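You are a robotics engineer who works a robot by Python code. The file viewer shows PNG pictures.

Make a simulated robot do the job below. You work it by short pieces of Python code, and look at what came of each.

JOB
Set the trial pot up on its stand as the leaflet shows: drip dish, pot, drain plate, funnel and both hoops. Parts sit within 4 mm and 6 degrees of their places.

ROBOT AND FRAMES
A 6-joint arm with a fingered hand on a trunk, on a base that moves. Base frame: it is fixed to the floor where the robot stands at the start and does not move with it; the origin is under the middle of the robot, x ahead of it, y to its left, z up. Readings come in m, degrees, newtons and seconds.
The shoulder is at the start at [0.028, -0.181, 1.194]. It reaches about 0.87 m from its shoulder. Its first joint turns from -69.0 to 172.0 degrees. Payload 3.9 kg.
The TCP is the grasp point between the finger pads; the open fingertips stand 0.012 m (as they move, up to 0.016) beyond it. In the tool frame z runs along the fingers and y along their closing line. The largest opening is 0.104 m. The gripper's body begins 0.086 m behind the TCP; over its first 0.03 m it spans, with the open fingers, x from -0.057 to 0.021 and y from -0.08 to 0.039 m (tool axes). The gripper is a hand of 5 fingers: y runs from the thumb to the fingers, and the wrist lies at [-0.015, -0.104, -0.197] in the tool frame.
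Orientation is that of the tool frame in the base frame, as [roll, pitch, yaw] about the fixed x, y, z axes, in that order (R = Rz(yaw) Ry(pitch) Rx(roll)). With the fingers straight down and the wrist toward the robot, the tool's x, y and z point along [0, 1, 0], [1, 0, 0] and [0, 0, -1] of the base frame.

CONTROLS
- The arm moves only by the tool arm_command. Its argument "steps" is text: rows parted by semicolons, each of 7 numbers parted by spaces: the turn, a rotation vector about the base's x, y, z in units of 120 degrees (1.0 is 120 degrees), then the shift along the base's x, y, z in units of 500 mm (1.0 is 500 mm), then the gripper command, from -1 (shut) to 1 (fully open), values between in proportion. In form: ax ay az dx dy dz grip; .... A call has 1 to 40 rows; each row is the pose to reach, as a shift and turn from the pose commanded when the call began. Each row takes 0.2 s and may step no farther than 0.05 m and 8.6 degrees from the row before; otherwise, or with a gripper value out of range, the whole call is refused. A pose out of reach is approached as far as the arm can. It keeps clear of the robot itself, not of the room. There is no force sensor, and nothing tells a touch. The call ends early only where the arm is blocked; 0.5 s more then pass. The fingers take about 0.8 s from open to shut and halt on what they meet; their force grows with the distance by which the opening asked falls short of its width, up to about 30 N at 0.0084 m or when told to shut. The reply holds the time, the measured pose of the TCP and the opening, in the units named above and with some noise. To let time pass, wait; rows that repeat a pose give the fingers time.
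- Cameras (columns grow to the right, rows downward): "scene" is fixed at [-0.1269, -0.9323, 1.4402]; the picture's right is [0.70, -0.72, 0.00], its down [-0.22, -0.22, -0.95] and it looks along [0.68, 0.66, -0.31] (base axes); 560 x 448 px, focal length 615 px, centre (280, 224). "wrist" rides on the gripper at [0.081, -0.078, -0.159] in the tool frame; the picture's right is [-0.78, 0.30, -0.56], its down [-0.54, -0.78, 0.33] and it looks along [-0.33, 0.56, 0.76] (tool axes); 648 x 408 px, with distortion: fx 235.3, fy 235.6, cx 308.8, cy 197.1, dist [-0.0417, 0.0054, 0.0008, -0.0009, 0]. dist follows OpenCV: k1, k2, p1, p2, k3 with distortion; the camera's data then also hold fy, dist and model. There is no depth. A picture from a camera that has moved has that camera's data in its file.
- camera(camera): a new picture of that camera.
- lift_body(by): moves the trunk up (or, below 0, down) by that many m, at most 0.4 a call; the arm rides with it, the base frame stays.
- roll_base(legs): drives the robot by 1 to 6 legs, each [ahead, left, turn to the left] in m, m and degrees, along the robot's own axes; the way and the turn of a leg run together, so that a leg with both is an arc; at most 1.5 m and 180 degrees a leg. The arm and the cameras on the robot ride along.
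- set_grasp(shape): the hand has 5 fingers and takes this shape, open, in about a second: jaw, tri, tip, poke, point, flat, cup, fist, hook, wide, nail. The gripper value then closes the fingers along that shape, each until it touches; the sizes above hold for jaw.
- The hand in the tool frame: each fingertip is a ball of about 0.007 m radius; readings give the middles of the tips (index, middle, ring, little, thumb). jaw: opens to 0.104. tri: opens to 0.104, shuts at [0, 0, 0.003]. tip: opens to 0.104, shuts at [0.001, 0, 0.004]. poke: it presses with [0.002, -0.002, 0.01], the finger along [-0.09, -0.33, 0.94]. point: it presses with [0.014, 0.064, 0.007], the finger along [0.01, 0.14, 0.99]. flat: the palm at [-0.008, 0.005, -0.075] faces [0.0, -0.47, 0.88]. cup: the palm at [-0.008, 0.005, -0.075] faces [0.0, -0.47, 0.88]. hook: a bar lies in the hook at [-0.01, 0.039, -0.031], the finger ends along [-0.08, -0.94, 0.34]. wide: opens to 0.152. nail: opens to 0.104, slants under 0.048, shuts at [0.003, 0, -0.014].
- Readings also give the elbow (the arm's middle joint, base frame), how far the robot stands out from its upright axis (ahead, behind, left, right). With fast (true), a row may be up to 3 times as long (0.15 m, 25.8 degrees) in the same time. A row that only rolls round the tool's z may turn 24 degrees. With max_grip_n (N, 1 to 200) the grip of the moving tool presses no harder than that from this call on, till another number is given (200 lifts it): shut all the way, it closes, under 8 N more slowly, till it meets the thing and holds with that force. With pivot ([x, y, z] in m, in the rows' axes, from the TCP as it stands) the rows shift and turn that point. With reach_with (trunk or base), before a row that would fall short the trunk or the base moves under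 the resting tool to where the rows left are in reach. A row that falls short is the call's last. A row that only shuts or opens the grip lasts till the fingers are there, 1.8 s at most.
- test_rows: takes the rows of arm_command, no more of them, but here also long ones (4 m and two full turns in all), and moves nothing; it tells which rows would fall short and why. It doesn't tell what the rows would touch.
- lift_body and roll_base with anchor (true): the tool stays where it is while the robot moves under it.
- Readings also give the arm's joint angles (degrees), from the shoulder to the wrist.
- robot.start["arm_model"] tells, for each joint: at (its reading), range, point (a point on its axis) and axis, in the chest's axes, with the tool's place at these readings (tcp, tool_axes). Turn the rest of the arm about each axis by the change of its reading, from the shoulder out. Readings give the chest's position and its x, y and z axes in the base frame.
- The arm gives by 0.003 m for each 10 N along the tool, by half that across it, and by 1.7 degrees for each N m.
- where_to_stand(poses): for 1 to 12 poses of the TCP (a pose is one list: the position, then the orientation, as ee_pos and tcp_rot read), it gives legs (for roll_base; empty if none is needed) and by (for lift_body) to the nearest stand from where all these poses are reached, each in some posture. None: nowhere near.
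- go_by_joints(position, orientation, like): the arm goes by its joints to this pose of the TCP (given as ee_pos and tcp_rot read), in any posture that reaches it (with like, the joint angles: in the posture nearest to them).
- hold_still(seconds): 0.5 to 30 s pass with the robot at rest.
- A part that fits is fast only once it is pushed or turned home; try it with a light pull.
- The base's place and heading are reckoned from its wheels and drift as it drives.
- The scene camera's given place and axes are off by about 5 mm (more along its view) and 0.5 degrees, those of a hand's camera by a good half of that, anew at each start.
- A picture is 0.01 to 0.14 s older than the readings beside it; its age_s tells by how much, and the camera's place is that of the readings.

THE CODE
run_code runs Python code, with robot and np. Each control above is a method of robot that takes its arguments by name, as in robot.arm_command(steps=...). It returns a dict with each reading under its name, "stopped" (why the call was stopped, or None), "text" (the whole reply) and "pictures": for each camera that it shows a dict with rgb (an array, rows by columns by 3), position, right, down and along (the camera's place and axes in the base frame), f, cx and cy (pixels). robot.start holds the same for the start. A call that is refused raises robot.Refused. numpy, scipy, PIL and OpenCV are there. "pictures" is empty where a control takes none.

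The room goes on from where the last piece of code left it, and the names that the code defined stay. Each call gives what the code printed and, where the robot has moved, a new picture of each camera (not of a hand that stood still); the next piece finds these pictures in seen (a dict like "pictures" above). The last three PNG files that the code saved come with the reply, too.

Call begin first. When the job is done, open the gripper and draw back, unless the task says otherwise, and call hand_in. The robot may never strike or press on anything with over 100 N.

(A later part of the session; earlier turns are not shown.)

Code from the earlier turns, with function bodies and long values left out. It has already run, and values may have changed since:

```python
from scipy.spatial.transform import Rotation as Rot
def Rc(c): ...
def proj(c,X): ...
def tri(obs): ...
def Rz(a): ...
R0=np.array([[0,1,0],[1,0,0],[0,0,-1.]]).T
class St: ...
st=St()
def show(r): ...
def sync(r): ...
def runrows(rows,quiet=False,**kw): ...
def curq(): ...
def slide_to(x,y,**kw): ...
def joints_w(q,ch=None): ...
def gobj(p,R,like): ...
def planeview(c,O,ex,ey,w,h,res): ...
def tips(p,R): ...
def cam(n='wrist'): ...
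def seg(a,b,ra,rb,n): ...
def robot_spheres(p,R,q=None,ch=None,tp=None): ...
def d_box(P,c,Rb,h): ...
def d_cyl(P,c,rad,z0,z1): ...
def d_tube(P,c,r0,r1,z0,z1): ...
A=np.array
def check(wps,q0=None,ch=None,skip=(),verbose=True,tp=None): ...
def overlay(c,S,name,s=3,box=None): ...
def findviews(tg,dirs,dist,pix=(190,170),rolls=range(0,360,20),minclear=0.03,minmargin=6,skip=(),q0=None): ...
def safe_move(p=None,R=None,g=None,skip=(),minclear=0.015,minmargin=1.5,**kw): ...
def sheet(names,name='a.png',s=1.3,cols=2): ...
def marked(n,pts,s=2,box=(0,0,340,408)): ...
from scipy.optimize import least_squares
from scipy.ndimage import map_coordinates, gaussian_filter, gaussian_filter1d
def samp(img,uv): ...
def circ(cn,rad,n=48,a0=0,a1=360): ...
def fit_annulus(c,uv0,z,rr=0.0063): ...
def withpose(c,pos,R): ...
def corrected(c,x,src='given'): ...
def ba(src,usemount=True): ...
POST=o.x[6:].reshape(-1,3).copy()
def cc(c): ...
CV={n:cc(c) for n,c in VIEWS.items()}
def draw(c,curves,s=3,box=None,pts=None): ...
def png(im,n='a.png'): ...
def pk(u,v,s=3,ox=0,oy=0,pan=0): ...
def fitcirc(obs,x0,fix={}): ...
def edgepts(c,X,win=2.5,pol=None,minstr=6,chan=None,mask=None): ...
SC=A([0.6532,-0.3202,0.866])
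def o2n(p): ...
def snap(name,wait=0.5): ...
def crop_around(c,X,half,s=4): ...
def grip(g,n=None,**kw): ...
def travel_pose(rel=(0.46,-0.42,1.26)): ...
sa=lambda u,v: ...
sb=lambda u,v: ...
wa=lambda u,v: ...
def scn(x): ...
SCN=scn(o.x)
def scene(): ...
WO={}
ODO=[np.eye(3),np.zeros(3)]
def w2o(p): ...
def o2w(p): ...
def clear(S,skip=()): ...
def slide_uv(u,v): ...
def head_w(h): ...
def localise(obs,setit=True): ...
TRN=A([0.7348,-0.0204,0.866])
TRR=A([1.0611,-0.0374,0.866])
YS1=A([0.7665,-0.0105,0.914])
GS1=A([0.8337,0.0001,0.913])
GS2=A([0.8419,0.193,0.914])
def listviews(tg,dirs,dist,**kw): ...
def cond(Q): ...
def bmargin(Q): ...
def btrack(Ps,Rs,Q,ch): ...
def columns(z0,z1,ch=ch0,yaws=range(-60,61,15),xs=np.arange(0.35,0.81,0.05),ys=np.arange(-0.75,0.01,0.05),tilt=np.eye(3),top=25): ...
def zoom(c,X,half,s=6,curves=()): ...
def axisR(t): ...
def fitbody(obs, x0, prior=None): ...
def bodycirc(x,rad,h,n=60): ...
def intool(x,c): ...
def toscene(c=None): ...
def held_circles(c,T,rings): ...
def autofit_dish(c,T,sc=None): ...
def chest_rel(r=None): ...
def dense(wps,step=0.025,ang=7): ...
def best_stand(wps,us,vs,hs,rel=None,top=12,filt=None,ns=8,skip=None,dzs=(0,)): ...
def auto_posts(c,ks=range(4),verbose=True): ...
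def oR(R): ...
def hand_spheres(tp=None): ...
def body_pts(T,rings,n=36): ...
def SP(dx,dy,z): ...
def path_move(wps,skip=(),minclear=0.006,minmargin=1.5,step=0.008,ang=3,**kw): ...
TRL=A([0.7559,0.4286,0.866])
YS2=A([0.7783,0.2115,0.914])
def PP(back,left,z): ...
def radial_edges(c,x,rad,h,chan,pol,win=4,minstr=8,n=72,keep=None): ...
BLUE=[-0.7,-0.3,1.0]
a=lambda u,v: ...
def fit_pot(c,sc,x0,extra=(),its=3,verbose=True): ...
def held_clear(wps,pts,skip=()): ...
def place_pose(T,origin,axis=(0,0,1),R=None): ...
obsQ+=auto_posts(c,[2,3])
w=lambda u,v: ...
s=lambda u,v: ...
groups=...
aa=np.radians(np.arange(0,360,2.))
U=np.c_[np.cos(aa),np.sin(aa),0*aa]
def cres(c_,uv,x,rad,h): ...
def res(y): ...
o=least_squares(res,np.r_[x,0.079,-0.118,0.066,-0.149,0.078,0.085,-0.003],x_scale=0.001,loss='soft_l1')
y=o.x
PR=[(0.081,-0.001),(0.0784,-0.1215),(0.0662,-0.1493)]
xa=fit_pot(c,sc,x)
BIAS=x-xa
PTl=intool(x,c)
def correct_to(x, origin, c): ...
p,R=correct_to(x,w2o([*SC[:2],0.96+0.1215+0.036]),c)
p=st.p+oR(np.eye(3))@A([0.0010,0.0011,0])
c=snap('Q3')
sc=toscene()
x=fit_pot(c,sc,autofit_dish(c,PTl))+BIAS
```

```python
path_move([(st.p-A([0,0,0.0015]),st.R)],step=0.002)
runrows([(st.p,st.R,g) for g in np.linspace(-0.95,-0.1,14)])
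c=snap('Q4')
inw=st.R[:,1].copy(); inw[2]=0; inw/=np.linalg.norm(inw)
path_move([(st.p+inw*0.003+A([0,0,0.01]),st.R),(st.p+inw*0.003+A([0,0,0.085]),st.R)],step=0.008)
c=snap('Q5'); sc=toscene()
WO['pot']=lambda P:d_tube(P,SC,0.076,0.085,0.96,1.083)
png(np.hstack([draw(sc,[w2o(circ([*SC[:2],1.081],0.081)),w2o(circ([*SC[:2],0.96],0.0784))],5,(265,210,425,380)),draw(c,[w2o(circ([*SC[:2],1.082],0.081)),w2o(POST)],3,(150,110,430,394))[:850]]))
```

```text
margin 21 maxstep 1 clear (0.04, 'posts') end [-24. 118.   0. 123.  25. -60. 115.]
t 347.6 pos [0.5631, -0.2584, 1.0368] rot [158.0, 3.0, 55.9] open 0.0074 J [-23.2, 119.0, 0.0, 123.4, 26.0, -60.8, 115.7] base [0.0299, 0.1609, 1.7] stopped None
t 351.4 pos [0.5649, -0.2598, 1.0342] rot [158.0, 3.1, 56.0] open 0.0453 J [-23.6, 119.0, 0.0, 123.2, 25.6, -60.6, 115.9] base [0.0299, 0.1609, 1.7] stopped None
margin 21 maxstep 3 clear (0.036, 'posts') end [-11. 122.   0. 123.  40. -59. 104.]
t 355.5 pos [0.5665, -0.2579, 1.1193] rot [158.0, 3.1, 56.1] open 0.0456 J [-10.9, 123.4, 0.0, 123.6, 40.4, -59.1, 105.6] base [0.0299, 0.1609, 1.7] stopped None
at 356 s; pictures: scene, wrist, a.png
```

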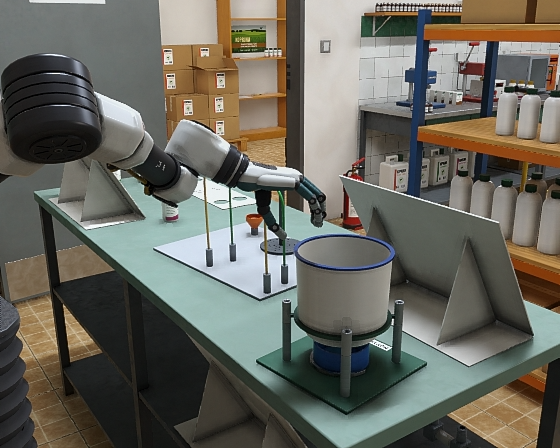

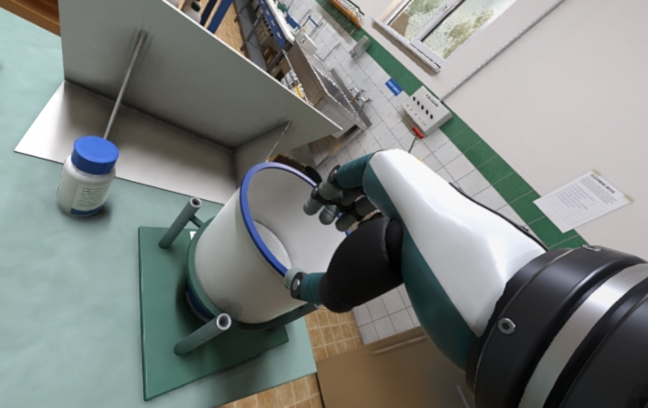

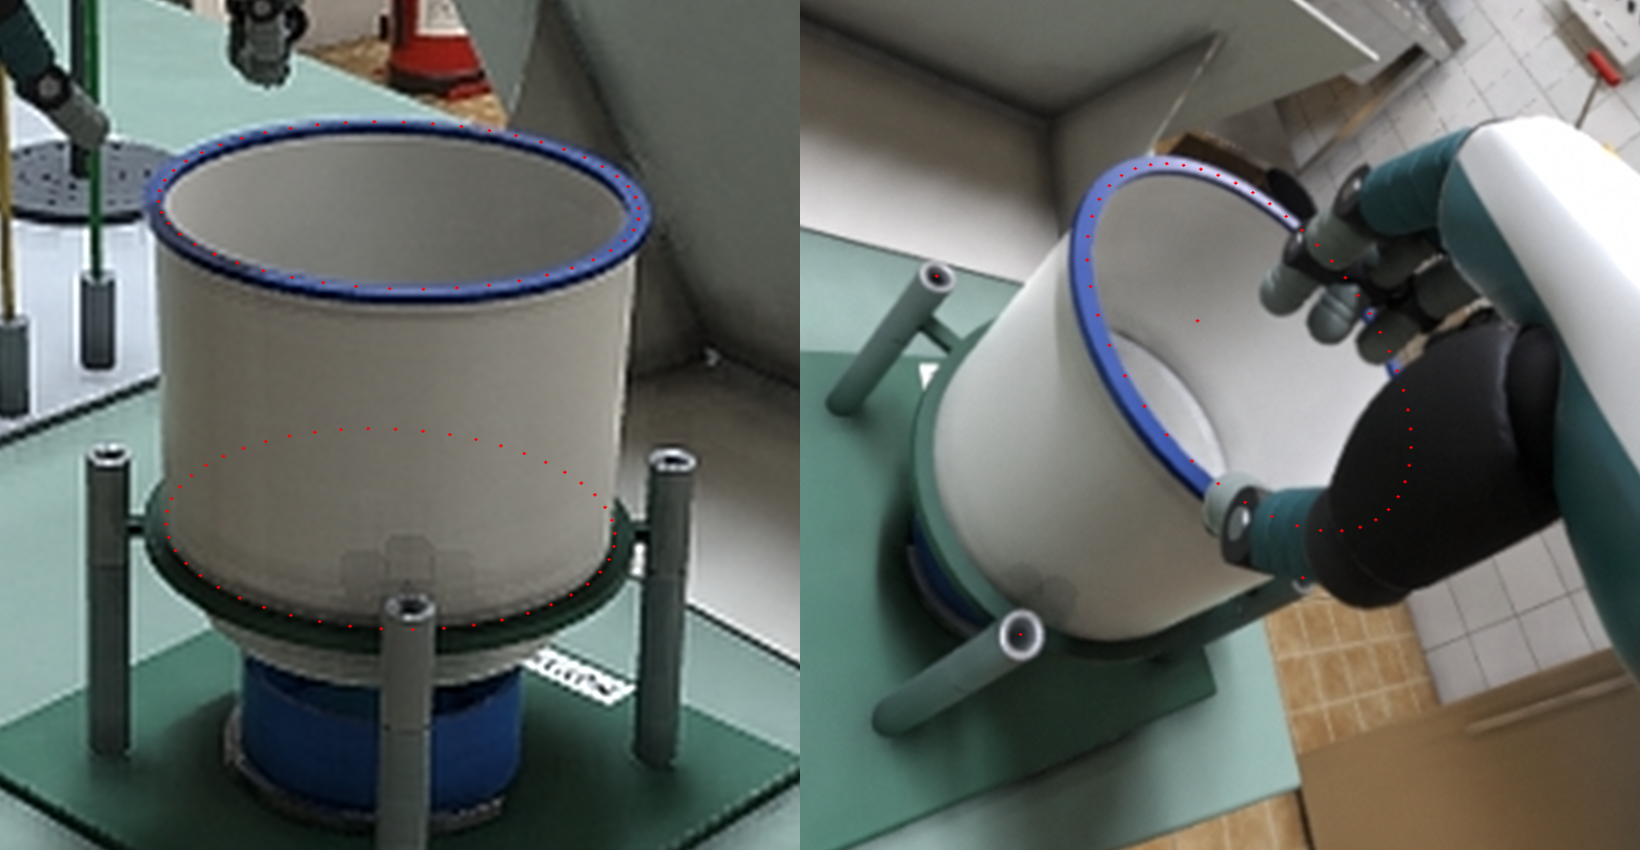

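```python
safe_move(st.p+A([0,0,0.06]),quiet=True)
V=findviews(w2o([*SC[:2],1.03]),[(0,85),(0,65),(-60,65),(50,65),(-100,70)],0.33,pix=(190,200),minclear=0.035)
done=set(); nv=0
for k in range(3):
    q=curq(); cand=sorted([v for v in V if (v['az'],v['el']) not in done],key=lambda v:np.abs(v['q']-q).max())
    for v in cand[:6]:
        try:
            safe_move(v['p'],v['R'],quiet=True,minclear=0.025); snap('Q6_%d'%nv); done.add((v['az'],v['el'])); print(v['az'],v['el']); nv+=1; break
        except RuntimeError as e: print(e)
ob=[]
for k in range(nv): ob+=auto_posts(CV['Q6_%d'%k])
png(np.hstack([draw(CV['Q6_%d'%k],[w2o(circ([*SC[:2],1.082],0.081)),w2o(POST)],2.2,(70,70,320,330)) for k in range(nv)]))
```

```text
-60 65
50 65
0 65
0 [-5.1  2. ] 60
1 [-3.1 -2. ] 50
2 [ 0.3 -0.9] 196
3 [ 0.7 -0.4] 198
0 [ 0.7 -0.9] 134
1 [ 0.5 -1.8] 94
2 [ 3.3 -0.7] 45
3 [-5.5  4.8] 56
0 [ 1. -1.] 101
1 [-70.9 -16.2] 79
2 [0.2 2.1] 44
3 [ 1.3 -1. ] 207
at 366 s; pictures: scene, wrist, a.png
```

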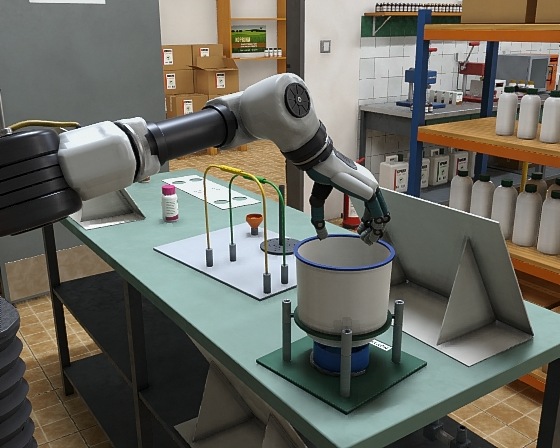

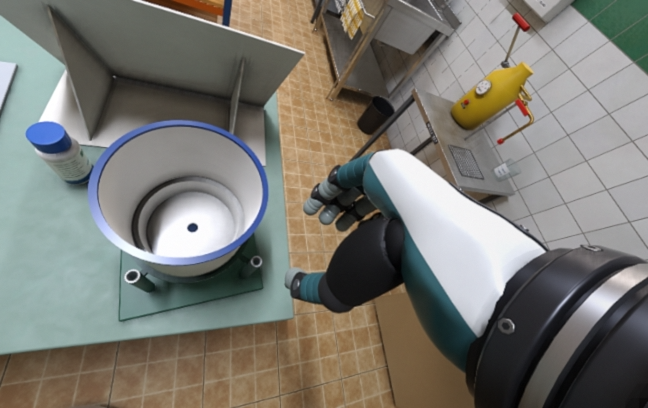

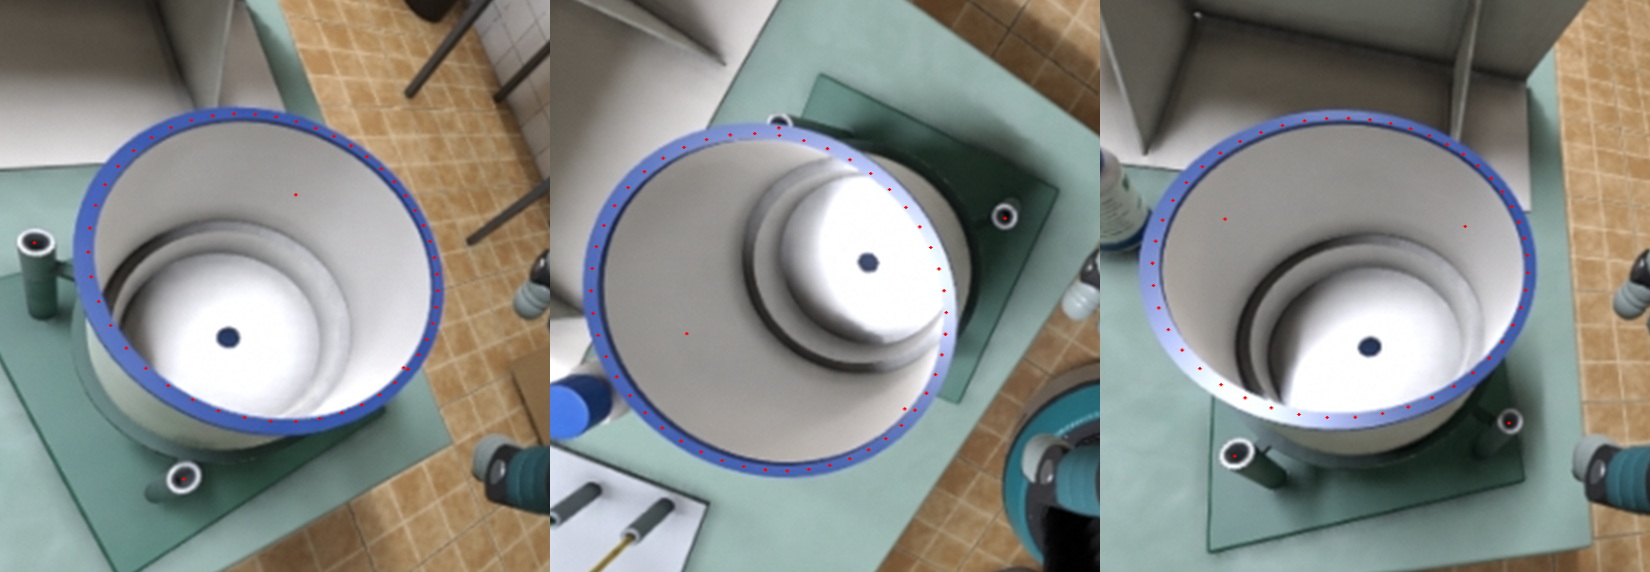

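```python
ob=[o_ for o_ in ob if not(o_[0] is CV['Q6_1'] and np.allclose(o_[1],POST[1]))]
localise(ob+obsQ[3:4])
def blob(c,uv,half,fn):
    u,v=int(round(uv[0])),int(round(uv[1])); w_=fn(c['rgb'][v-half:v+half+1,u-half:u+half+1].astype(float)); yy,xx=np.mgrid[-half:half+1,-half:half+1]
    return A([u+(w_*xx).sum()/w_.sum(),v+(w_*yy).sum()/w_.sum()])
hs=[(CV['Q6_%d'%k],blob(CV['Q6_%d'%k],pk(u,v,2.2,70,70,550*k),8,lambda im:np.clip(200-im.mean(2),0,130))) for k,(u,v) in enumerate([(228,337),(868,262),(1369,346)])]
X,e=tri(hs); print('hole',o2w(X)-SC,o2w(X)[2],e)
x=np.r_[w2o([*SC[:2],1.081]),0,0]
for nm,rad,pol in [('in',0.078,1),('out',0.0855,-1)]:
    o_=[(CV[n],uv) for n in ['Q6_0','Q6_1','Q6_2'] for uv in radial_edges(CV[n],x,rad,0,BLUE,pol,win=4,minstr=12)]
    f=fitcirc(o_,[*x[:3],rad]); print(nm,len(o_),f[0][3].round(4),round(f[1],2),(o2w(f[0][:3])-SC).round(4))
a=lambda u,v:(CV['Q6_0'],pk(u,v,2.2,70,70)); b=lambda u,v:(CV['Q6_1'],pk(u,v,2.2,70,70,550)); d=lambda u,v:(CV['Q6_2'],pk(u,v,2.2,70,70,1100))
print('shoulder outer',fitcirc([a(215,220),a(350,335),a(125,262),b(743,262),b(850,371),b(800,166),d(1370,234),d(1236,335),d(1484,320)],[*X[:2],0.965,0.076]))
print('shoulder inner',fitcirc([a(215,234),a(130,276),b(755,262),b(850,360),d(1370,246),d(1251,335)],[*X[:2],0.965,0.067],{0:X[0],1:X[1],2:0.9635}))
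print('floor',fitcirc([a(220,253),a(320,340),a(140,292),b(780,250),b(865,345),d(1370,266),d(1268,350),d(1466,330)],[*X[:2],0.935,0.063]))
```

```text
odo [-0.0485 -0.0239 -0.0008] 1.93 res [-0.6  0.2  0.4 -0.2 -0.3 -0.2 -0.2  0.1  0.1  0.7  0.3 -0.5 -0.4]
hole [-6.00667123e-05  7.96467929e-04  6.81615436e-02] 0.9341615436238896 [array([ 0. , -0.2]), array([-0.2,  0. ]), array([0. , 0.3])]
in 202 0.079 0.38 [-0.0007  0.0006  0.2146]
out 198 0.086 0.45 [-0.0008  0.0007  0.2155]
shoulder outer (array([ 0.61439131, -0.32243536,  0.96434217,  0.07531115]), np.float64(0.4970915555305188))
shoulder inner (array([ 0.61503171, -0.32111156,  0.9635    ,  0.06635497]), np.float64(0.42388410266576904))
floor (array([ 0.61326862, -0.32255546,  0.93993696,  0.0626933 ]), np.float64(1.0877013203628882))
at 366 s; pictures: none, as the robot has not moved
```

```python
ims=[]
for n,box,s_ in [('d0',(255,185,375,285),7),('d1',(280,180,400,280),7)]:
    ims.append(draw(CV[n],[],s_,box))
png(np.hstack(ims))
png(np.hstack([draw(CV['P1'],[],8,(290,160,390,260)),draw(CV['P0'],[],8,(300,300,400,400))]),'b.png')
png(draw(toscene(),[],10,(235,175,315,265)),'c.png')
```

```text
at 366 s; pictures: a.png, b.png, c.png
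```

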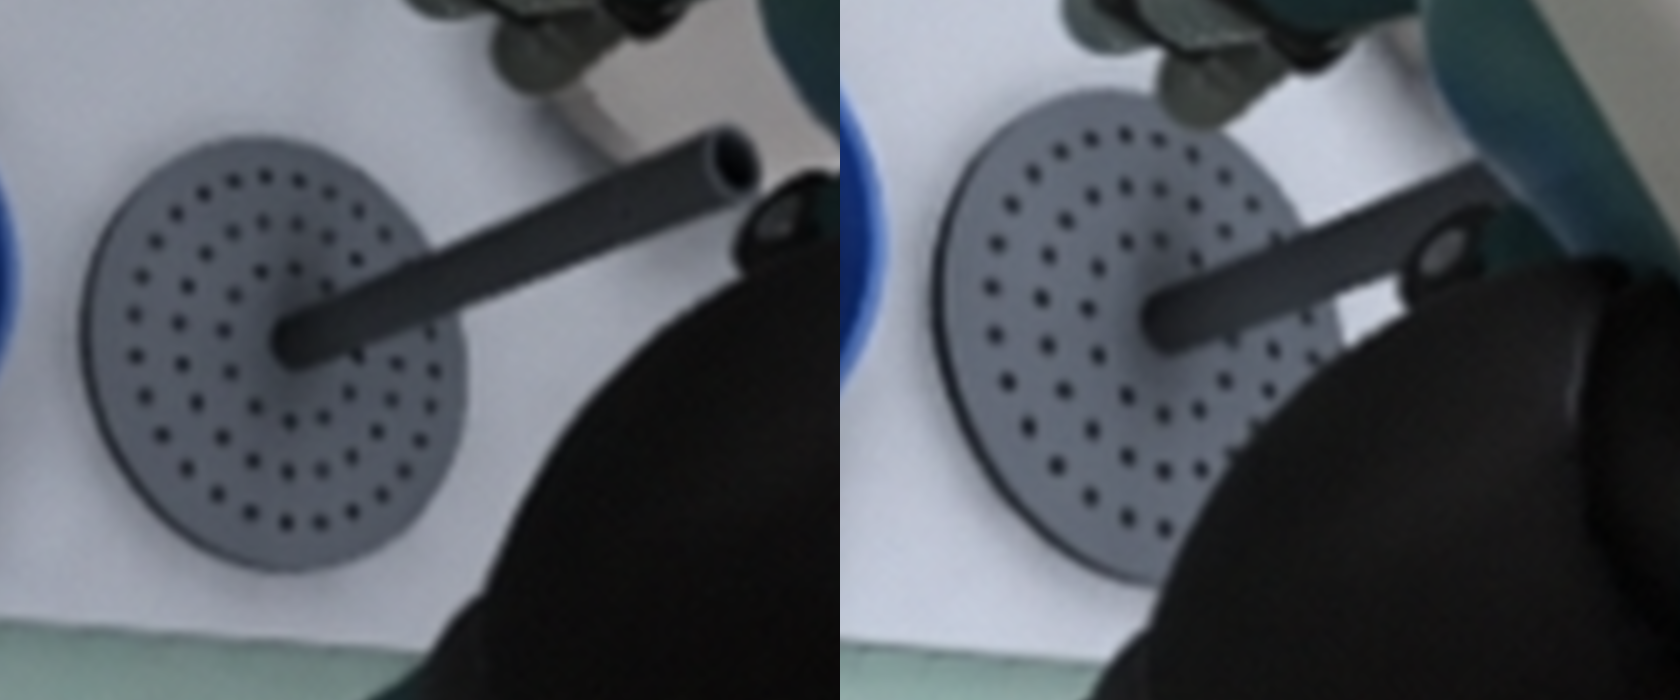

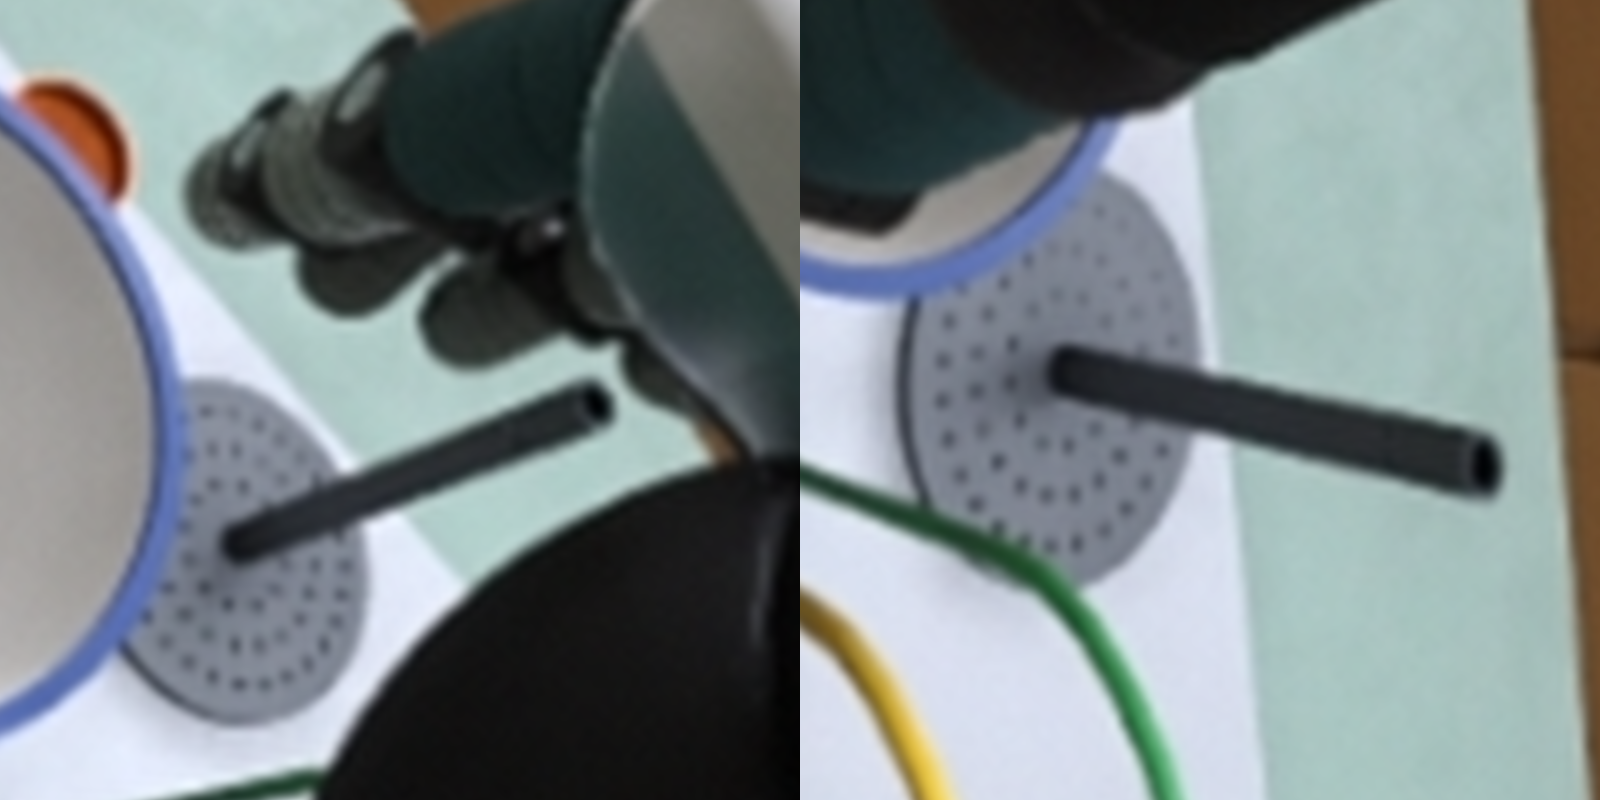

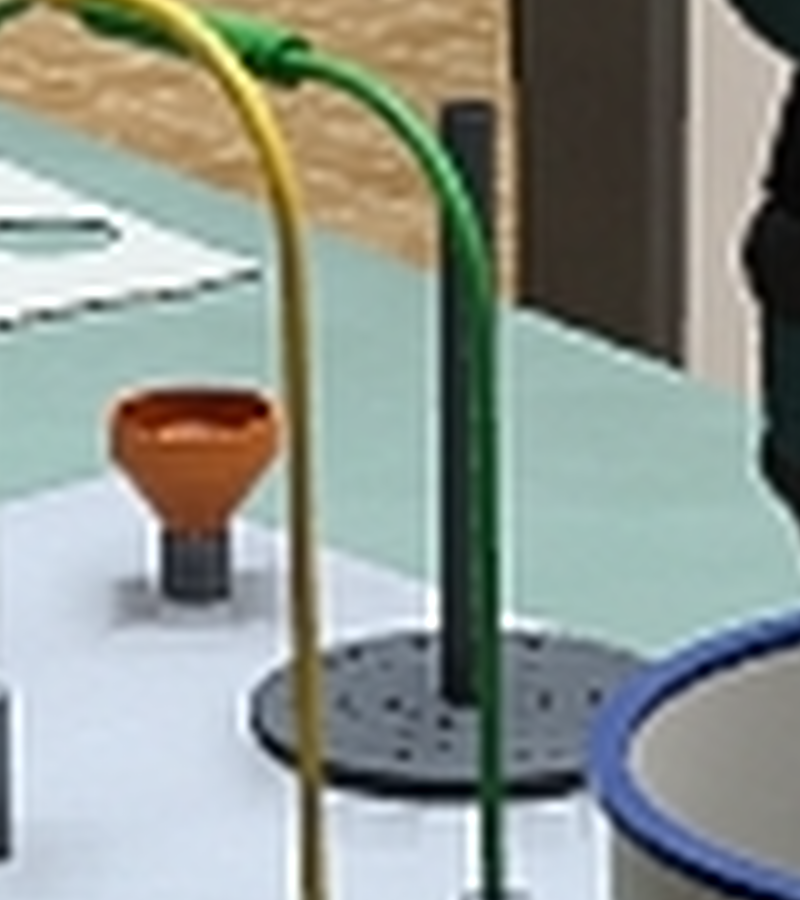

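```python
def inworld(c,t,th): 
    R=Rz(th); return withpose(c,R.T@(c['position']-A(t)),R.T@Rc(c))
d0=inworld(CV['d0'],[-0.0422,-0.0042,-0.001],-1.06); d1=inworld(CV['d1'],[-0.0422,-0.0042,-0.001],-1.06)
p1=inworld(CV['P1'],[-0.0511,-0.0246,-0.0007],1.24); p0=inworld(CV['P0'],[-0.0511,-0.0246,-0.0007],1.24)
a=lambda u,v:(d0,pk(u,v,7,255,185)); b=lambda u,v:(d1,pk(u,v,7,280,180,840)); e1=lambda u,v:(p1,pk(u,v,8,290,160)); e0=lambda u,v:(p0,pk(u,v,8,300,300,800)); s=lambda u,v:(SCN,pk(u,v,10,235,175))
print(fitcirc([a(93,330),a(255,135),a(468,380),a(290,573),a(380,190),a(420,515),b(947,290),b(1105,88),b(1340,330),b(1100,560),s(250,705),s(470,630),s(460,780)],[1.0,0.174,0.875,0.061]))
print('top',tri([a(732,160),e1(593,403),e0(1484,464),s(467,108)]))
print('top',tri([a(732,160),s(467,108)]),tri([e1(593,403),e0(1484,464),s(467,108)]))
X=tri([a(732,160),s(467,108)])[0]
print('tube out',fitcirc([a(702,155),a(762,165),a(728,124),a(738,195)],[*X,0.007],{2:X[2]}),'in',fitcirc([a(715,157),a(752,163),a(730,134),a(736,185)],[*X,0.005],{2:X[2]}))
```

```text
(array([0.99527888, 0.17258004, 0.87693721, 0.05933701]), np.float64(0.36685259505228435))
top (array([0.99614476, 0.17050236, 1.04429472]), [array([-1.1,  0.7]), array([0.1, 0.1]), array([-0.4, -0.1]), array([-0.3, -0.7])])
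top (array([0.9957864 , 0.17051644, 1.04397451]), [array([-1.3,  0.6]), array([-0.4, -0.6])]) (array([0.99762428, 0.16998292, 1.04287252]), [array([-0.,  0.]), array([-0.4, -0.2]), array([ 0.2, -0.3])])
tube out (array([0.99426769, 0.17322469, 1.04397451, 0.00771302]), np.float64(0.26106440301632944)) in (array([0.99430279, 0.17362921, 1.04397451, 0.00525574]), np.float64(0.053161764385274514))
at 366 s; pictures: none, as the robot has not moved
```

```python
REL0=chest_rel()
safe_move(st.p+A([-0.02,0,0.06]),quiet=True)
r=robot.lift_body(by=0.12); sync(r); show(r); print(r['text'])
REL1=chest_rel(); print(REL0,REL1)
TUBE=A([0.996,0.1715,1.043])
WO['tube']=lambda P:d_cyl(P,TUBE,0.008,0.85,1.043); WO['plate']=lambda P:d_cyl(P,TUBE,0.06,0.85,0.877)
for hd in [-45,-20,0]:
    Rg=Rz(hd)@R0; print('hd',hd)
    _=best_stand([(TUBE+A([0,0,0.26]),Rg),(TUBE+A([0,0,-0.025]),Rg)],[0.16,0.2,0.24],[0.1,0.2,0.25,0.3],range(0,81,5),filt=lambda q:q[1]>80 and q[4]>0,skip=('tube',),ns=6,top=4)
```

```text
t 368.7 pos [0.4963, -0.4027, 1.3354] rot [-179.6, -12.0, 55.4] open 0.0455 J [3.3, 119.5, 0.0, 89.5, 104.5, -57.7, 43.6] base [0.0299, 0.1609, 1.7] stopped None
time: 368.7
ee_pos: [0.4963, -0.4027, 1.3354]
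tcp_rot: [-179.6, -12.0, 55.4]
opening: 0.0455
shape: jaw
fingertips: [[0.0059, 0.0304, 0.0038], [-0.0113, 0.0297, 0.0043], [-0.0274, 0.0313, -0.0001], [-0.0421, 0.0331, -0.0124], [0.0004, -0.0308, 0.003]]
joint angles: [3.3, 119.5, 0.0, 89.5, 104.5, -57.7, 43.6]
elbow: [0.0805, -0.3022, 1.4823]
trunk travel left (down, up): [-0.418, 0.039]
robot x, y, heading: [0.0299, 0.1609, 1.7]
stands out: [0.498, 0.287, 0.284, 0.658]
chest position: [0.0037, 0.1578, 1.315]
chest axes: [[0.9996, 0.0278, -0.005], [-0.0278, 0.9996, 0.0046], [0.0052, -0.0045, 1.0]]
(array([-0.00804691, -0.00146192,  1.1929    ]), array([[ 0.99766363,  0.00188527,  0.06829146],
       [-0.00158009,  0.99998852, -0.00452255],
       [-0.0682992 ,  0.00440407,  0.99765516]])) (array([-0.02628043, -0.00232138,  1.315     ]), array([[ 0.9999856 ,  0.00187823,  0.00502773],
       [-0.00185495,  0.99998756, -0.00463073],
       [-0.00503636,  0.00462133,  0.99997664]]))
hd -45
[ 0.16  0.25 60.    0.  ] m19 c0.056 [-15 123   0  74  88 -86  95] [-47 113   0  81  76 -59 122] (0.041, 'green')
[ 0.24  0.2  60.    0.  ] m18 c0.069 [-12 129   0  91  93 -89 110] [-44 118   0  97  74 -65 137] (0.041, 'green')
[ 0.24  0.25 55.    0.  ] m18 c0.067 [-10 129   0  94  92 -88 108] [-43 117   0 100  70 -65 136] (0.041, 'green')
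[ 0.24  0.3  50.    0.  ] m18 c0.067 [ -9 129   0  97  91 -86 106] [-42 117   0 102  67 -64 135] (0.041, 'green')
hd -20
[ 0.16  0.2  60.    0.  ] m20 c0.058 [-14 123   0  77  89 -72  77] [-46 112   0  83  66 -46 108] (0.026, 'yellow')
[ 0.24  0.1  65.    0.  ] m18 c0.074 [-14 129   0  88  91 -76  92] [-46 118   0  94  66 -53 124] (0.029, 'yellow')
[ 0.24  0.2  55.    0.  ] m18 c0.072 [-10 129   0  96  90 -73  90] [-43 116   0 101  58 -54 123] (0.029, 'yellow')
[ 0.2  0.1 70.   0. ] m25 c0.041 [ -9 119   0  80  83 -82  85] [-41 106   0  86  64 -57 113] (0.026, 'yellow')
hd 0
[ 0.2  0.1 65.   0. ] m22 c0.057 [-12 123   0  81  90 -65  67] [-44 111   0  87  59 -40 101] (0.026, 'green')
[ 0.2  0.3 45.   0. ] m21 c0.062 [ -9 126   0  91  95 -57  57] [-43 112   0  95  50 -34  96] (0.026, 'green')
[ 0.24  0.1  65.    0.  ] m27 c0.039 [ -4 120   0  92  84 -72  74] [-37 105   0  96  52 -50 105] (0.027, 'green')
[ 0.16  0.2  55.    0.  ] m16 c0.064 [-18 128   0  76 101 -56  55] [-50 117   0  82  64 -29  96] (0.025, 'green')
at 369 s; pictures: scene, wrist
```

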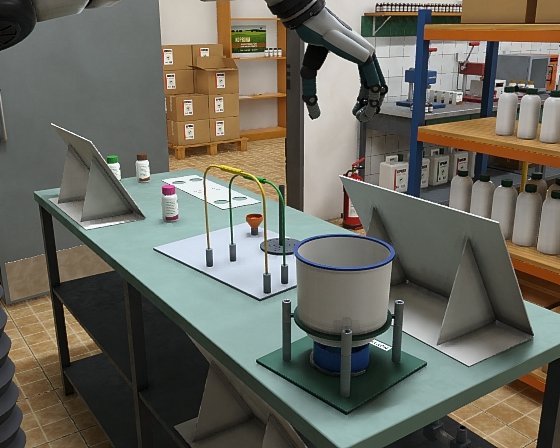

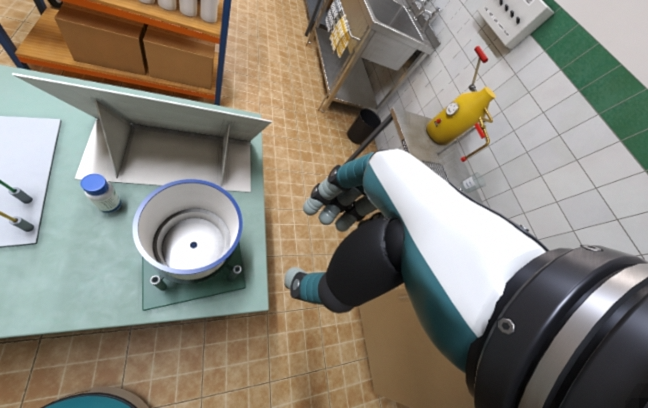

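```python
r=robot.set_grasp(shape='tri'); st.last=r; st.g=1
slide_uv(0.2,0.24); head_w(55)
c=snap('T0')
png(draw(c,[w2o([TRL,TRN,TRR,YS1,YS2,GS1,GS2,TUBE])],2.5))
```

```text
t 371.9 pos [0.6551, -0.381, 1.337] rot [-179.6, -11.8, 55.5] open 0.1018 J [3.3, 119.7, 0.0, 89.4, 104.7, -57.7, 43.5] base [0.1861, 0.1846, 1.8] stopped None
t 374.5 pos [0.9204, 0.2312, 1.3358] rot [-179.6, -11.7, 109.4] open 0.1018 J [3.3, 119.7, 0.0, 89.4, 104.8, -57.7, 43.5] base [0.19, 0.1853, 55.8] stopped None
at 375 s; pictures: scene, wrist, a.png
```

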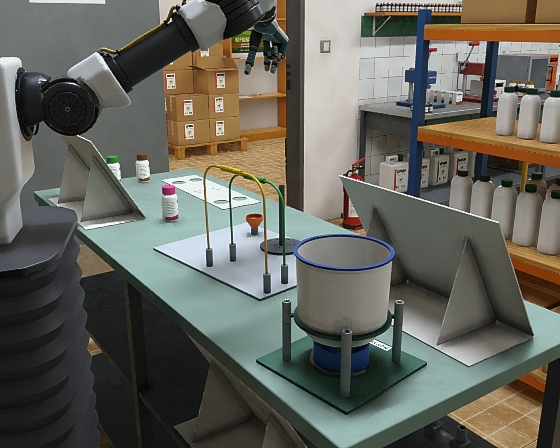

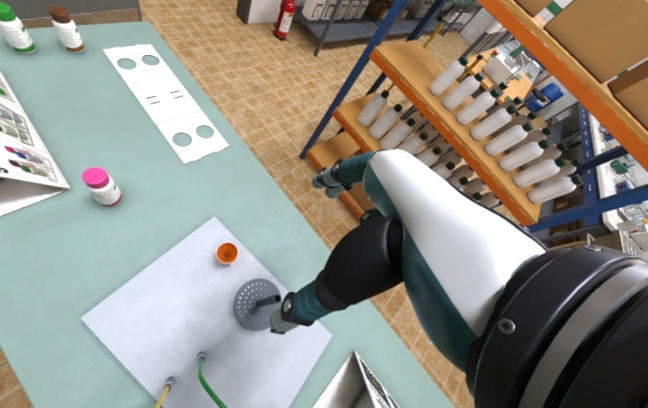

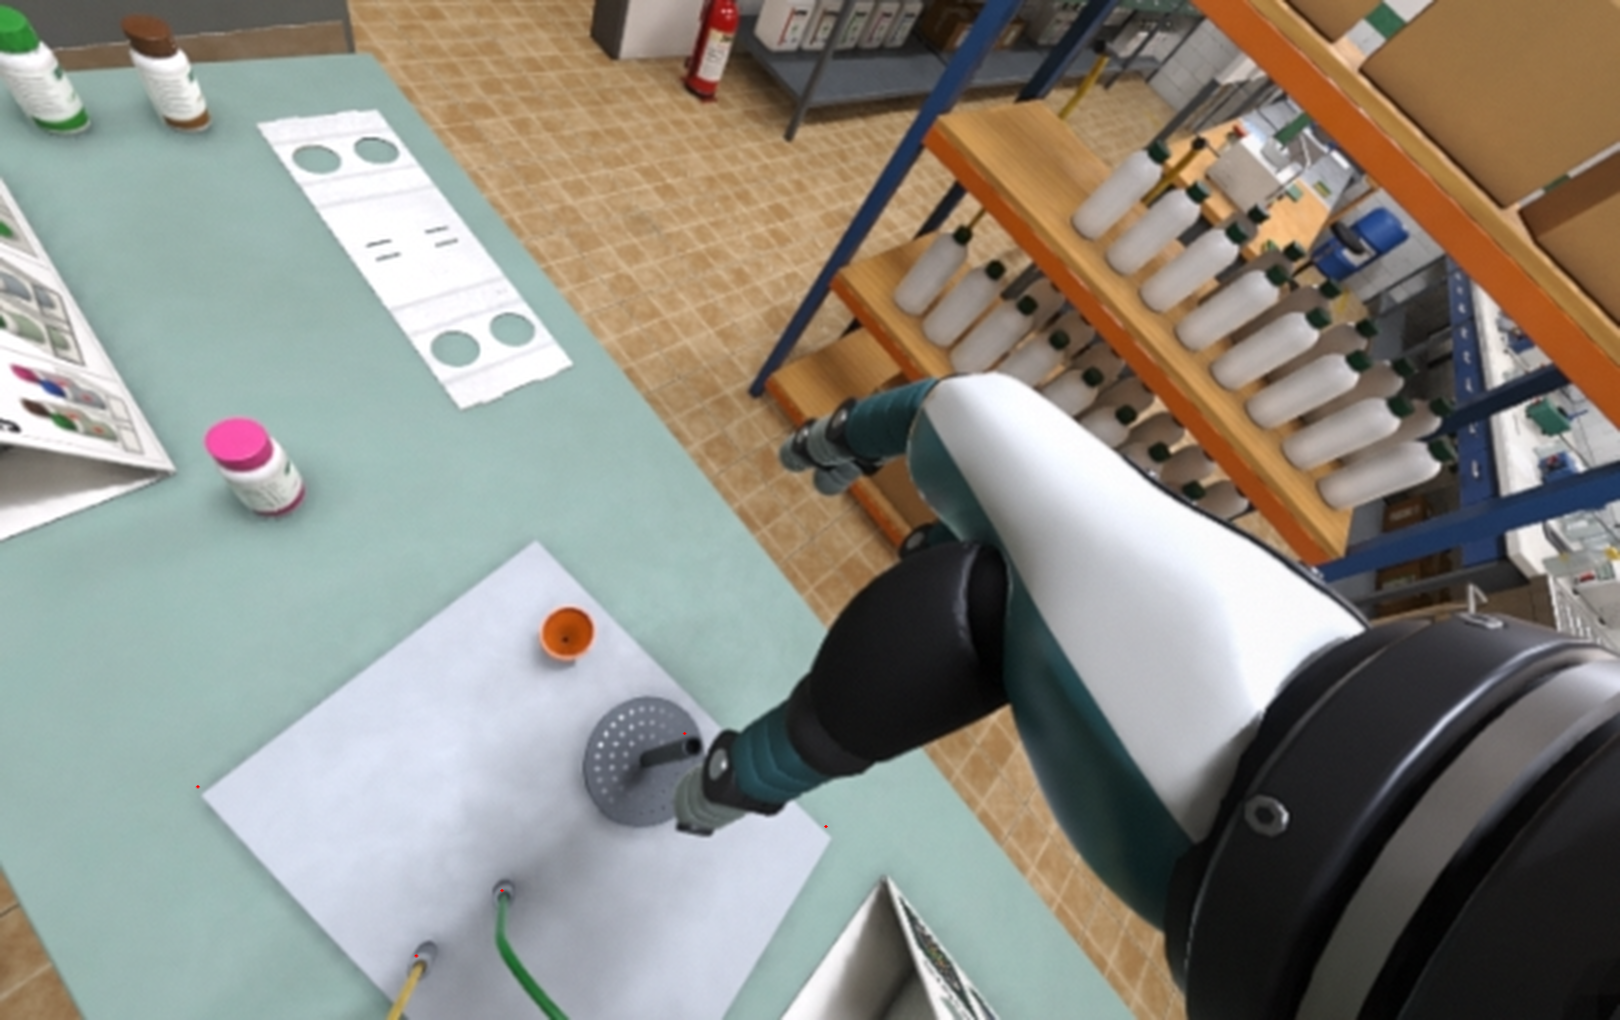

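```python
localise([(c,TRL,wa(201,795)),(c,TRR,wa(830,838)),(c,TUBE,wa(694,746)),(c,GS2,wa(504,893)),(c,YS2,wa(423,960))])
def tour(tag,tg,dirs,dist,n,pix=(190,190),minclear=0.04,**kw):
    V=findviews(tg,dirs,dist,pix=pix,minclear=minclear,**kw); done=set(); names=[]
    for k in range(n):
        q=curq(); cand=sorted([v for v in V if (v['az'],v['el']) not in done],key=lambda v:np.abs(v['q']-q).max())
        for v in cand[:8]:
            try:
                safe_move(v['p'],v['R'],quiet=True,minclear=minclear-0.01,minmargin=3); nm='%s%d'%(tag,k); snap(nm); names.append(nm); done.add((v['az'],v['el'])); print(nm,v['az'],v['el']); break
            except RuntimeError as e:
                if 'failed' in str(e): raise
    return names
nh=tour('H',w2o([0.81,0.1,1.02]),[(0,60),(-40,50),(40,55),(0,30),(-70,65),(-20,75)],0.36,5,pix=(170,200))
png(np.hstack([draw(CV[n],[],1.35,(0,0,400,408)) for n in nh[:3]]))
png(np.hstack([draw(CV[n],[],1.35,(0,0,400,408)) for n in nh[3:]]),'b.png')
```

```text
odo [-0.0529 -0.0226 -0.0001] 1.32 res [ 1.  -1.3  0.2 -0.7 -1.  -0.8  1.   2.5 -1.   1.9 -0.1]
H0 -70 65
H1 -40 50
Traceback (most recent call last):
  File "code93", line 15, in <module>
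    png(np.hstack([draw(CV[n],[],1.35,(0,0,400,408)) for n in nh[3:]]),'b.png')
        ~~~~~~~~~^^^^^^^^^^^^^^^^^^^^^^^^^^^^^^^^^^^^^^^^^^^^^^^^^^^^^
ValueError: need at least one array to concatenate
at 382 s; pictures: scene, wrist, a.png
```

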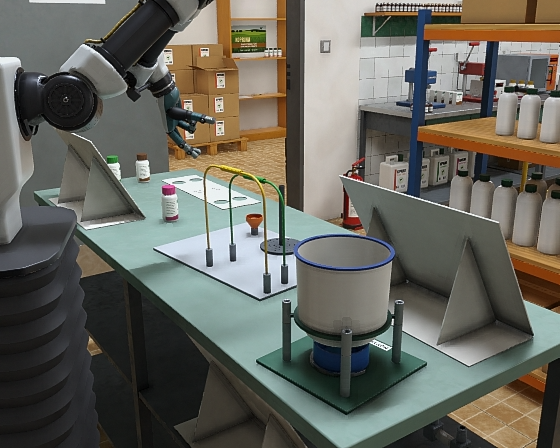

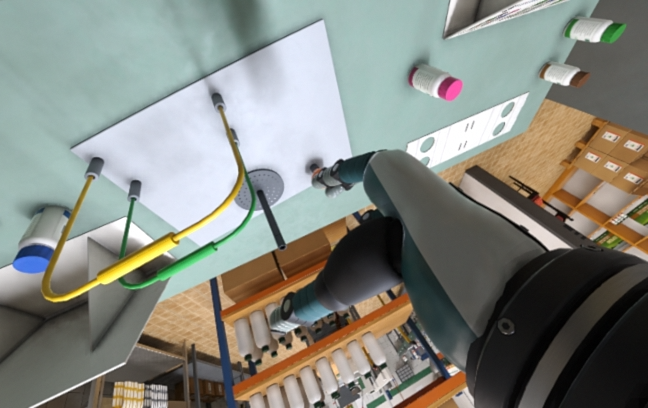

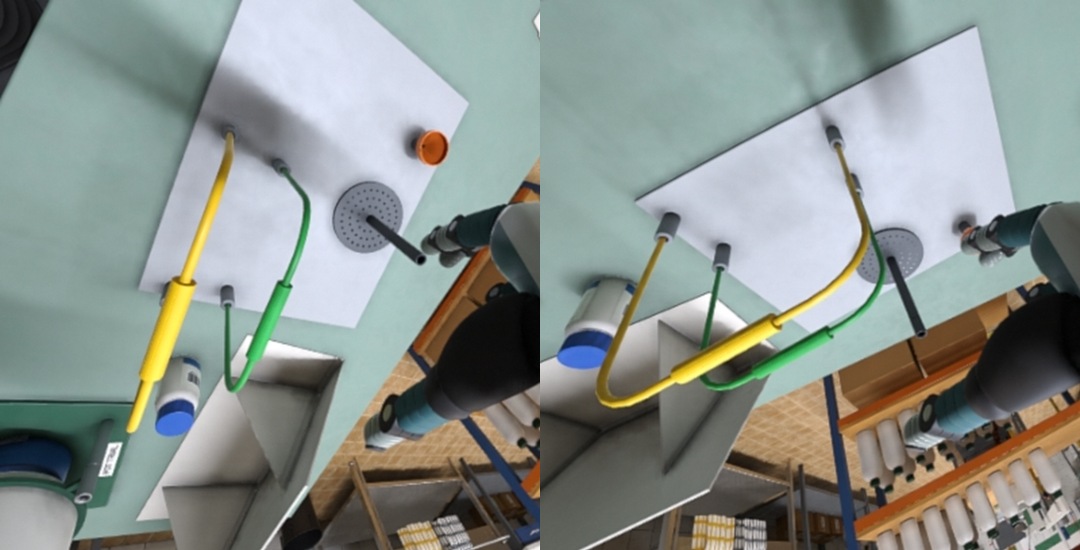

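```python
h0,h1=CV['H0'],CV['H1']; sc=toscene()
a=lambda u,v:(h0,pk(u,v,1.35)); b=lambda u,v:(h1,pk(u,v,1.35,0,0,540)); s=lambda u,v:(sc,sb(u,v))
for n,o_ in dict(ysl1=[a(183,283),b(775,322),s(452,70)],ysl2=[a(150,378),b(677,379),s(578,100)],gsl1=[a(284,285),b(827,333),s(592,128)],gsl2=[a(253,357),b(755,375),s(718,158)],tube=[a(421,261),b(921,333),(CV['T0'],wa(694,746))],
  gs1=[a(227,304),b(721,266)],ys2=[a(230,136),b(838,145)],trl=[b(976,27),(CV['T0'],wa(201,795))],trn=[a(139,288),b(636,200)],trf=[a(469,103),(CV['T0'],wa(536,541))]).items():
    X,e=tri(o_); print(n,o2w(X).round(4),np.array(e).tolist())
def hoop_curve(L,rc,H,n_leg=14,n_c=7,n_t=9):
    z=np.linspace(-H,-rc,n_leg,endpoint=False); a_=np.linspace(0,np.pi/2,n_c,endpoint=False); xt=np.linspace(-L/2+rc,0,n_t//2+1)
    half=np.vstack([np.c_[np.full(n_leg,-L/2),0*z,z],np.c_[-L/2+rc-rc*np.cos(a_),0*a_,-rc+rc*np.sin(a_)],np.c_[xt,0*xt,0*xt]])
    return np.vstack([half,(half[:-1]*A([-1,1,1]))[::-1]])
def ycol(rgb):
    r,g,b_=[rgb[...,k].astype(float) for k in range(3)]; return np.clip((np.minimum(r,g*1.25)-b_)/(r+g+b_+30)*4-0.55,0,1)*(r>0.9*g)*(g>0.62*r)
def gcol(rgb):
    r,g,b_=[rgb[...,k].astype(float) for k in range(3)]; return np.clip((g-np.maximum(r,b_))/(r+g+b_+20)*8-0.6,0,1)
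png(np.hstack([(ycol(h1['rgb'])*255).astype('u1'),(gcol(h1['rgb'])*255).astype('u1')]),'a.png')
png(np.hstack([(ycol(sc['rgb'])*255).astype('u1'),(gcol(sc['rgb'])*255).astype('u1')]),'b.png')
```

```text
ysl1 [0.7677 0.1386 1.1362] [[-1.7, -1.9], [0.1, 1.0], [0.5, -0.0]]
ysl2 [0.7657 0.066  1.136 ] [[-0.3, 0.1], [0.3, 0.3], [-0.1, 0.1]]
gsl1 [0.8343 0.1334 1.1034] [[-1.4, -0.7], [0.6, -0.4], [0.7, -0.4]]
gsl2 [0.8326 0.0615 1.1031] [[-0.2, 0.5], [0.4, -0.7], [0.1, -0.1]]
tube [0.9977 0.1701 1.0413] [[-1.2, -0.7], [-0.3, 1.2], [-0.2, -1.0]]
gs1 [ 8.335e-01 -3.000e-04  9.060e-01] [[0.3, -0.5], [-0.6, 0.4]]
ys2 [0.7799 0.2124 0.9069] [[0.3, -0.6], [-0.6, 0.3]]
trl [0.7545 0.4268 0.8705] [[-0.1, 0.1], [-0.1, -0.0]]
trn [ 0.7331 -0.0225  0.8578] [[0.2, -0.3], [-0.4, 0.2]]
trf [1.0796 0.4083 0.877 ] [[-0.1, 0.4], [-0.3, -0.2]]
at 382 s; pictures: a.png, b.png
```

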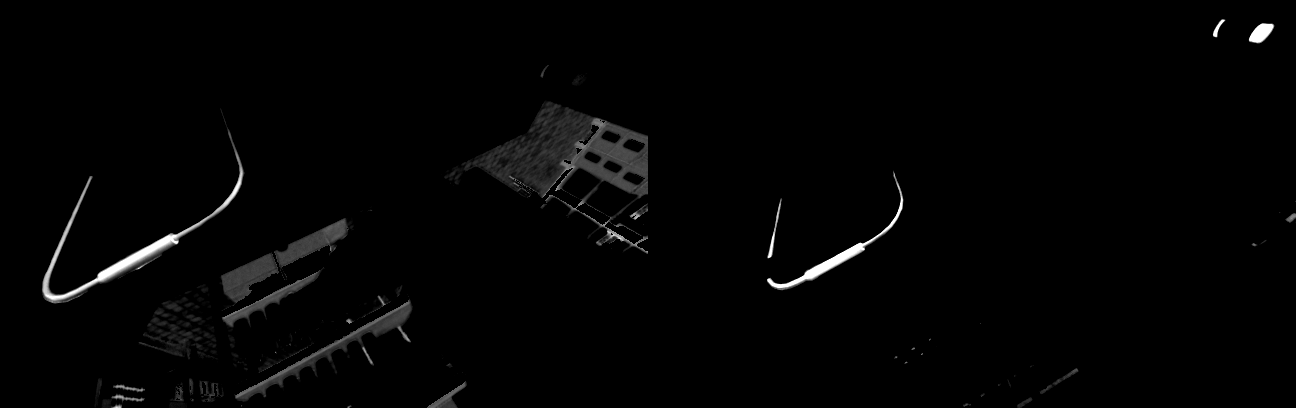

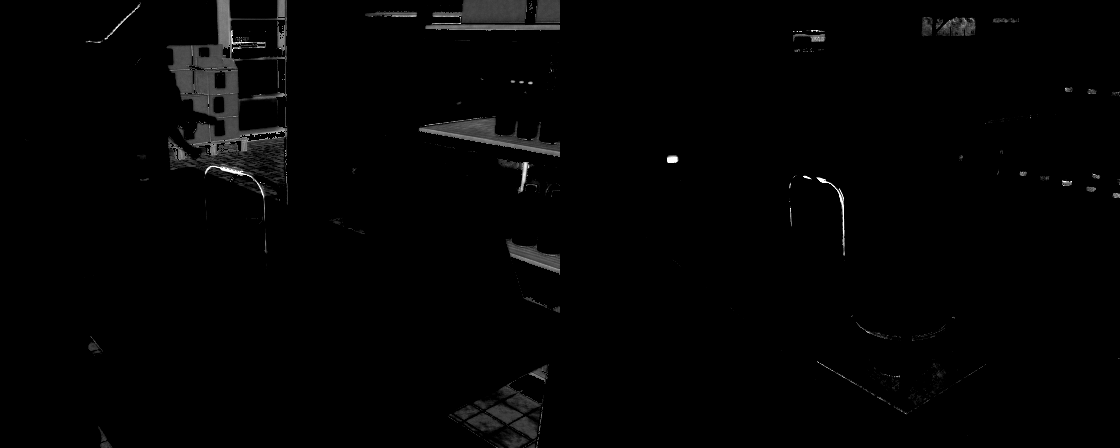

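```python
def ych(rgb):
    f=rgb.astype(float); return ((f[...,0]+f[...,1])/2-f[...,2]+0.5*(f[...,0]-f[...,1]))/(f.sum(2)+60)
def gch(rgb):
    f=rgb.astype(float); return (f[...,1]-(f[...,0]+f[...,2])/2)/(f.sum(2)+60)
def wire_obs(c,X,chf,win,minamp=0.04,rad=0.0025):
    img=gaussian_filter(chf(c['rgb']),0.6); uv=proj(c,X); dep=(X-c['position'])@c['along']
    t=np.gradient(uv,axis=0); t/=np.linalg.norm(t,axis=1,keepdims=True)+1e-9; out=[]
    for j,(p,tt) in enumerate(zip(uv,t)):
        if dep[j]<0.03 or not(4<p[0]<img.shape[1]-5 and 4<p[1]<img.shape[0]-5): continue
        hw=(rad[j] if np.ndim(rad) else rad)*c['f']/dep[j]+1.8; nn=A([tt[1],-tt[0]]); ss=np.arange(-win-hw-1,win+hw+1.01,0.2)
        pr=samp(img,p+ss[:,None]*nn); sm=gaussian_filter1d(pr,max(2,(hw-1.8)*3)); sm[np.abs(ss)>win]=-9; i=sm.argmax()
        if abs(ss[i])>win-0.3: continue
        m=np.abs(ss-ss[i])<=hw+0.8; q=pr[m]; bg=np.linspace(q[:3].mean(),q[-3:].mean(),len(q)); d=q-bg
        if d.max()<minamp or abs(bg[0]-bg[-1])>0.8*d.max(): continue
        d=np.clip(d-0.25*d.max(),0,None); out.append((j,p+nn*(ss[m]*d).sum()/d.sum()))
    return out
def hoopX(y,H): 
    return y[:3]+hoop_curve(y[6],y[7],H)@Rot.from_rotvec(y[3:6]).as_matrix().T
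def fit_hoop(cams,y0,H,chf,free=8,wins=(6,3,2),keep=None,extra=None,verbose=True):
    y=A(y0,float)
    for win in wins:
        X=hoopX(y,H); loc=hoop_curve(y[6],y[7],H); rad=np.where((np.abs(loc[:,0])<0.04),0.006,0.0025); obs=[]
        for c in cams:
            o_=wire_obs(c,X,chf,win if c['f']<400 else win*0.6+0.4,rad=rad)
            if keep: o_=[(j,uv) for j,uv in o_ if keep(c,loc[j],uv)]
            if o_: obs.append((c,A([j for j,_ in o_]),A([u for _,u in o_])))
        def res(z):
            yy=y.copy(); yy[:free]=z; X=hoopX(yy,H); out=[]
            for c,js,uv in obs:
                p=proj(c,X); t=np.gradient(p,axis=0); t/=np.linalg.norm(t,axis=1,keepdims=True)+1e-9; d=uv-p[js]; out.append(t[js,0]*d[:,1]-t[js,1]*d[:,0])
            out.append((z[:3]-A(y0)[:3])/0.03); out.append((z[3:6]-A(y0)[3:6])/0.3)
            if extra: out.append(extra(yy))
            return np.concatenate(out)
        o=least_squares(res,y[:free],x_scale=A([.001]*3+[.01]*3+[.001]*2)[:free],loss='cauchy',f_scale=0.6); y[:free]=o.x
    if verbose: print('n',[len(js) for _,js,_ in obs],'med',np.median(np.abs(o.fun)).round(2))
    return y
HP={}
for nm,mid,L,H,chf in [('yellow',[0.767,0.102,1.136],0.2214,0.21,ych),('green',[0.8335,0.0975,1.103],0.197,0.18,gch)]:
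    y0=np.r_[w2o(mid),Rot.from_matrix(oR(Rz(87.5))).as_rotvec(),L,0.05]
    y=fit_hoop([h0,h1,sc],y0,H,chf); HP[nm]=y
    R=ODO[0].T@Rot.from_rotvec(y[3:6]).as_matrix(); print(nm,o2w(y[:3]).round(4),'L',y[6].round(4),'rc',y[7].round(4),'x',R[:,0].round(3),'z',R[:,2].round(3))
cv=[hoopX(HP['yellow'],0.21),hoopX(HP['green'],0.18)]
png(np.hstack([draw(h0,cv,3,(60,60,270,340)),draw(h1,cv,3,(20,60,300,340))]))
png(draw(sc,cv,7,(190,155,310,295)),'b.png')
```

```text
n [42, 51, 49] med 0.17
yellow [0.7672 0.1025 1.1318] L 0.2218 rc 0.0499 x [ 0.055  0.998 -0.003] z [-0.027  0.004  1.   ]
n [50, 46, 47] med 0.13
green [0.8343 0.0987 1.1014] L 0.1976 rc 0.0501 x [0.056 0.998 0.001] z [-0.02  0.    1.  ]
at 382 s; pictures: a.png, b.png
```

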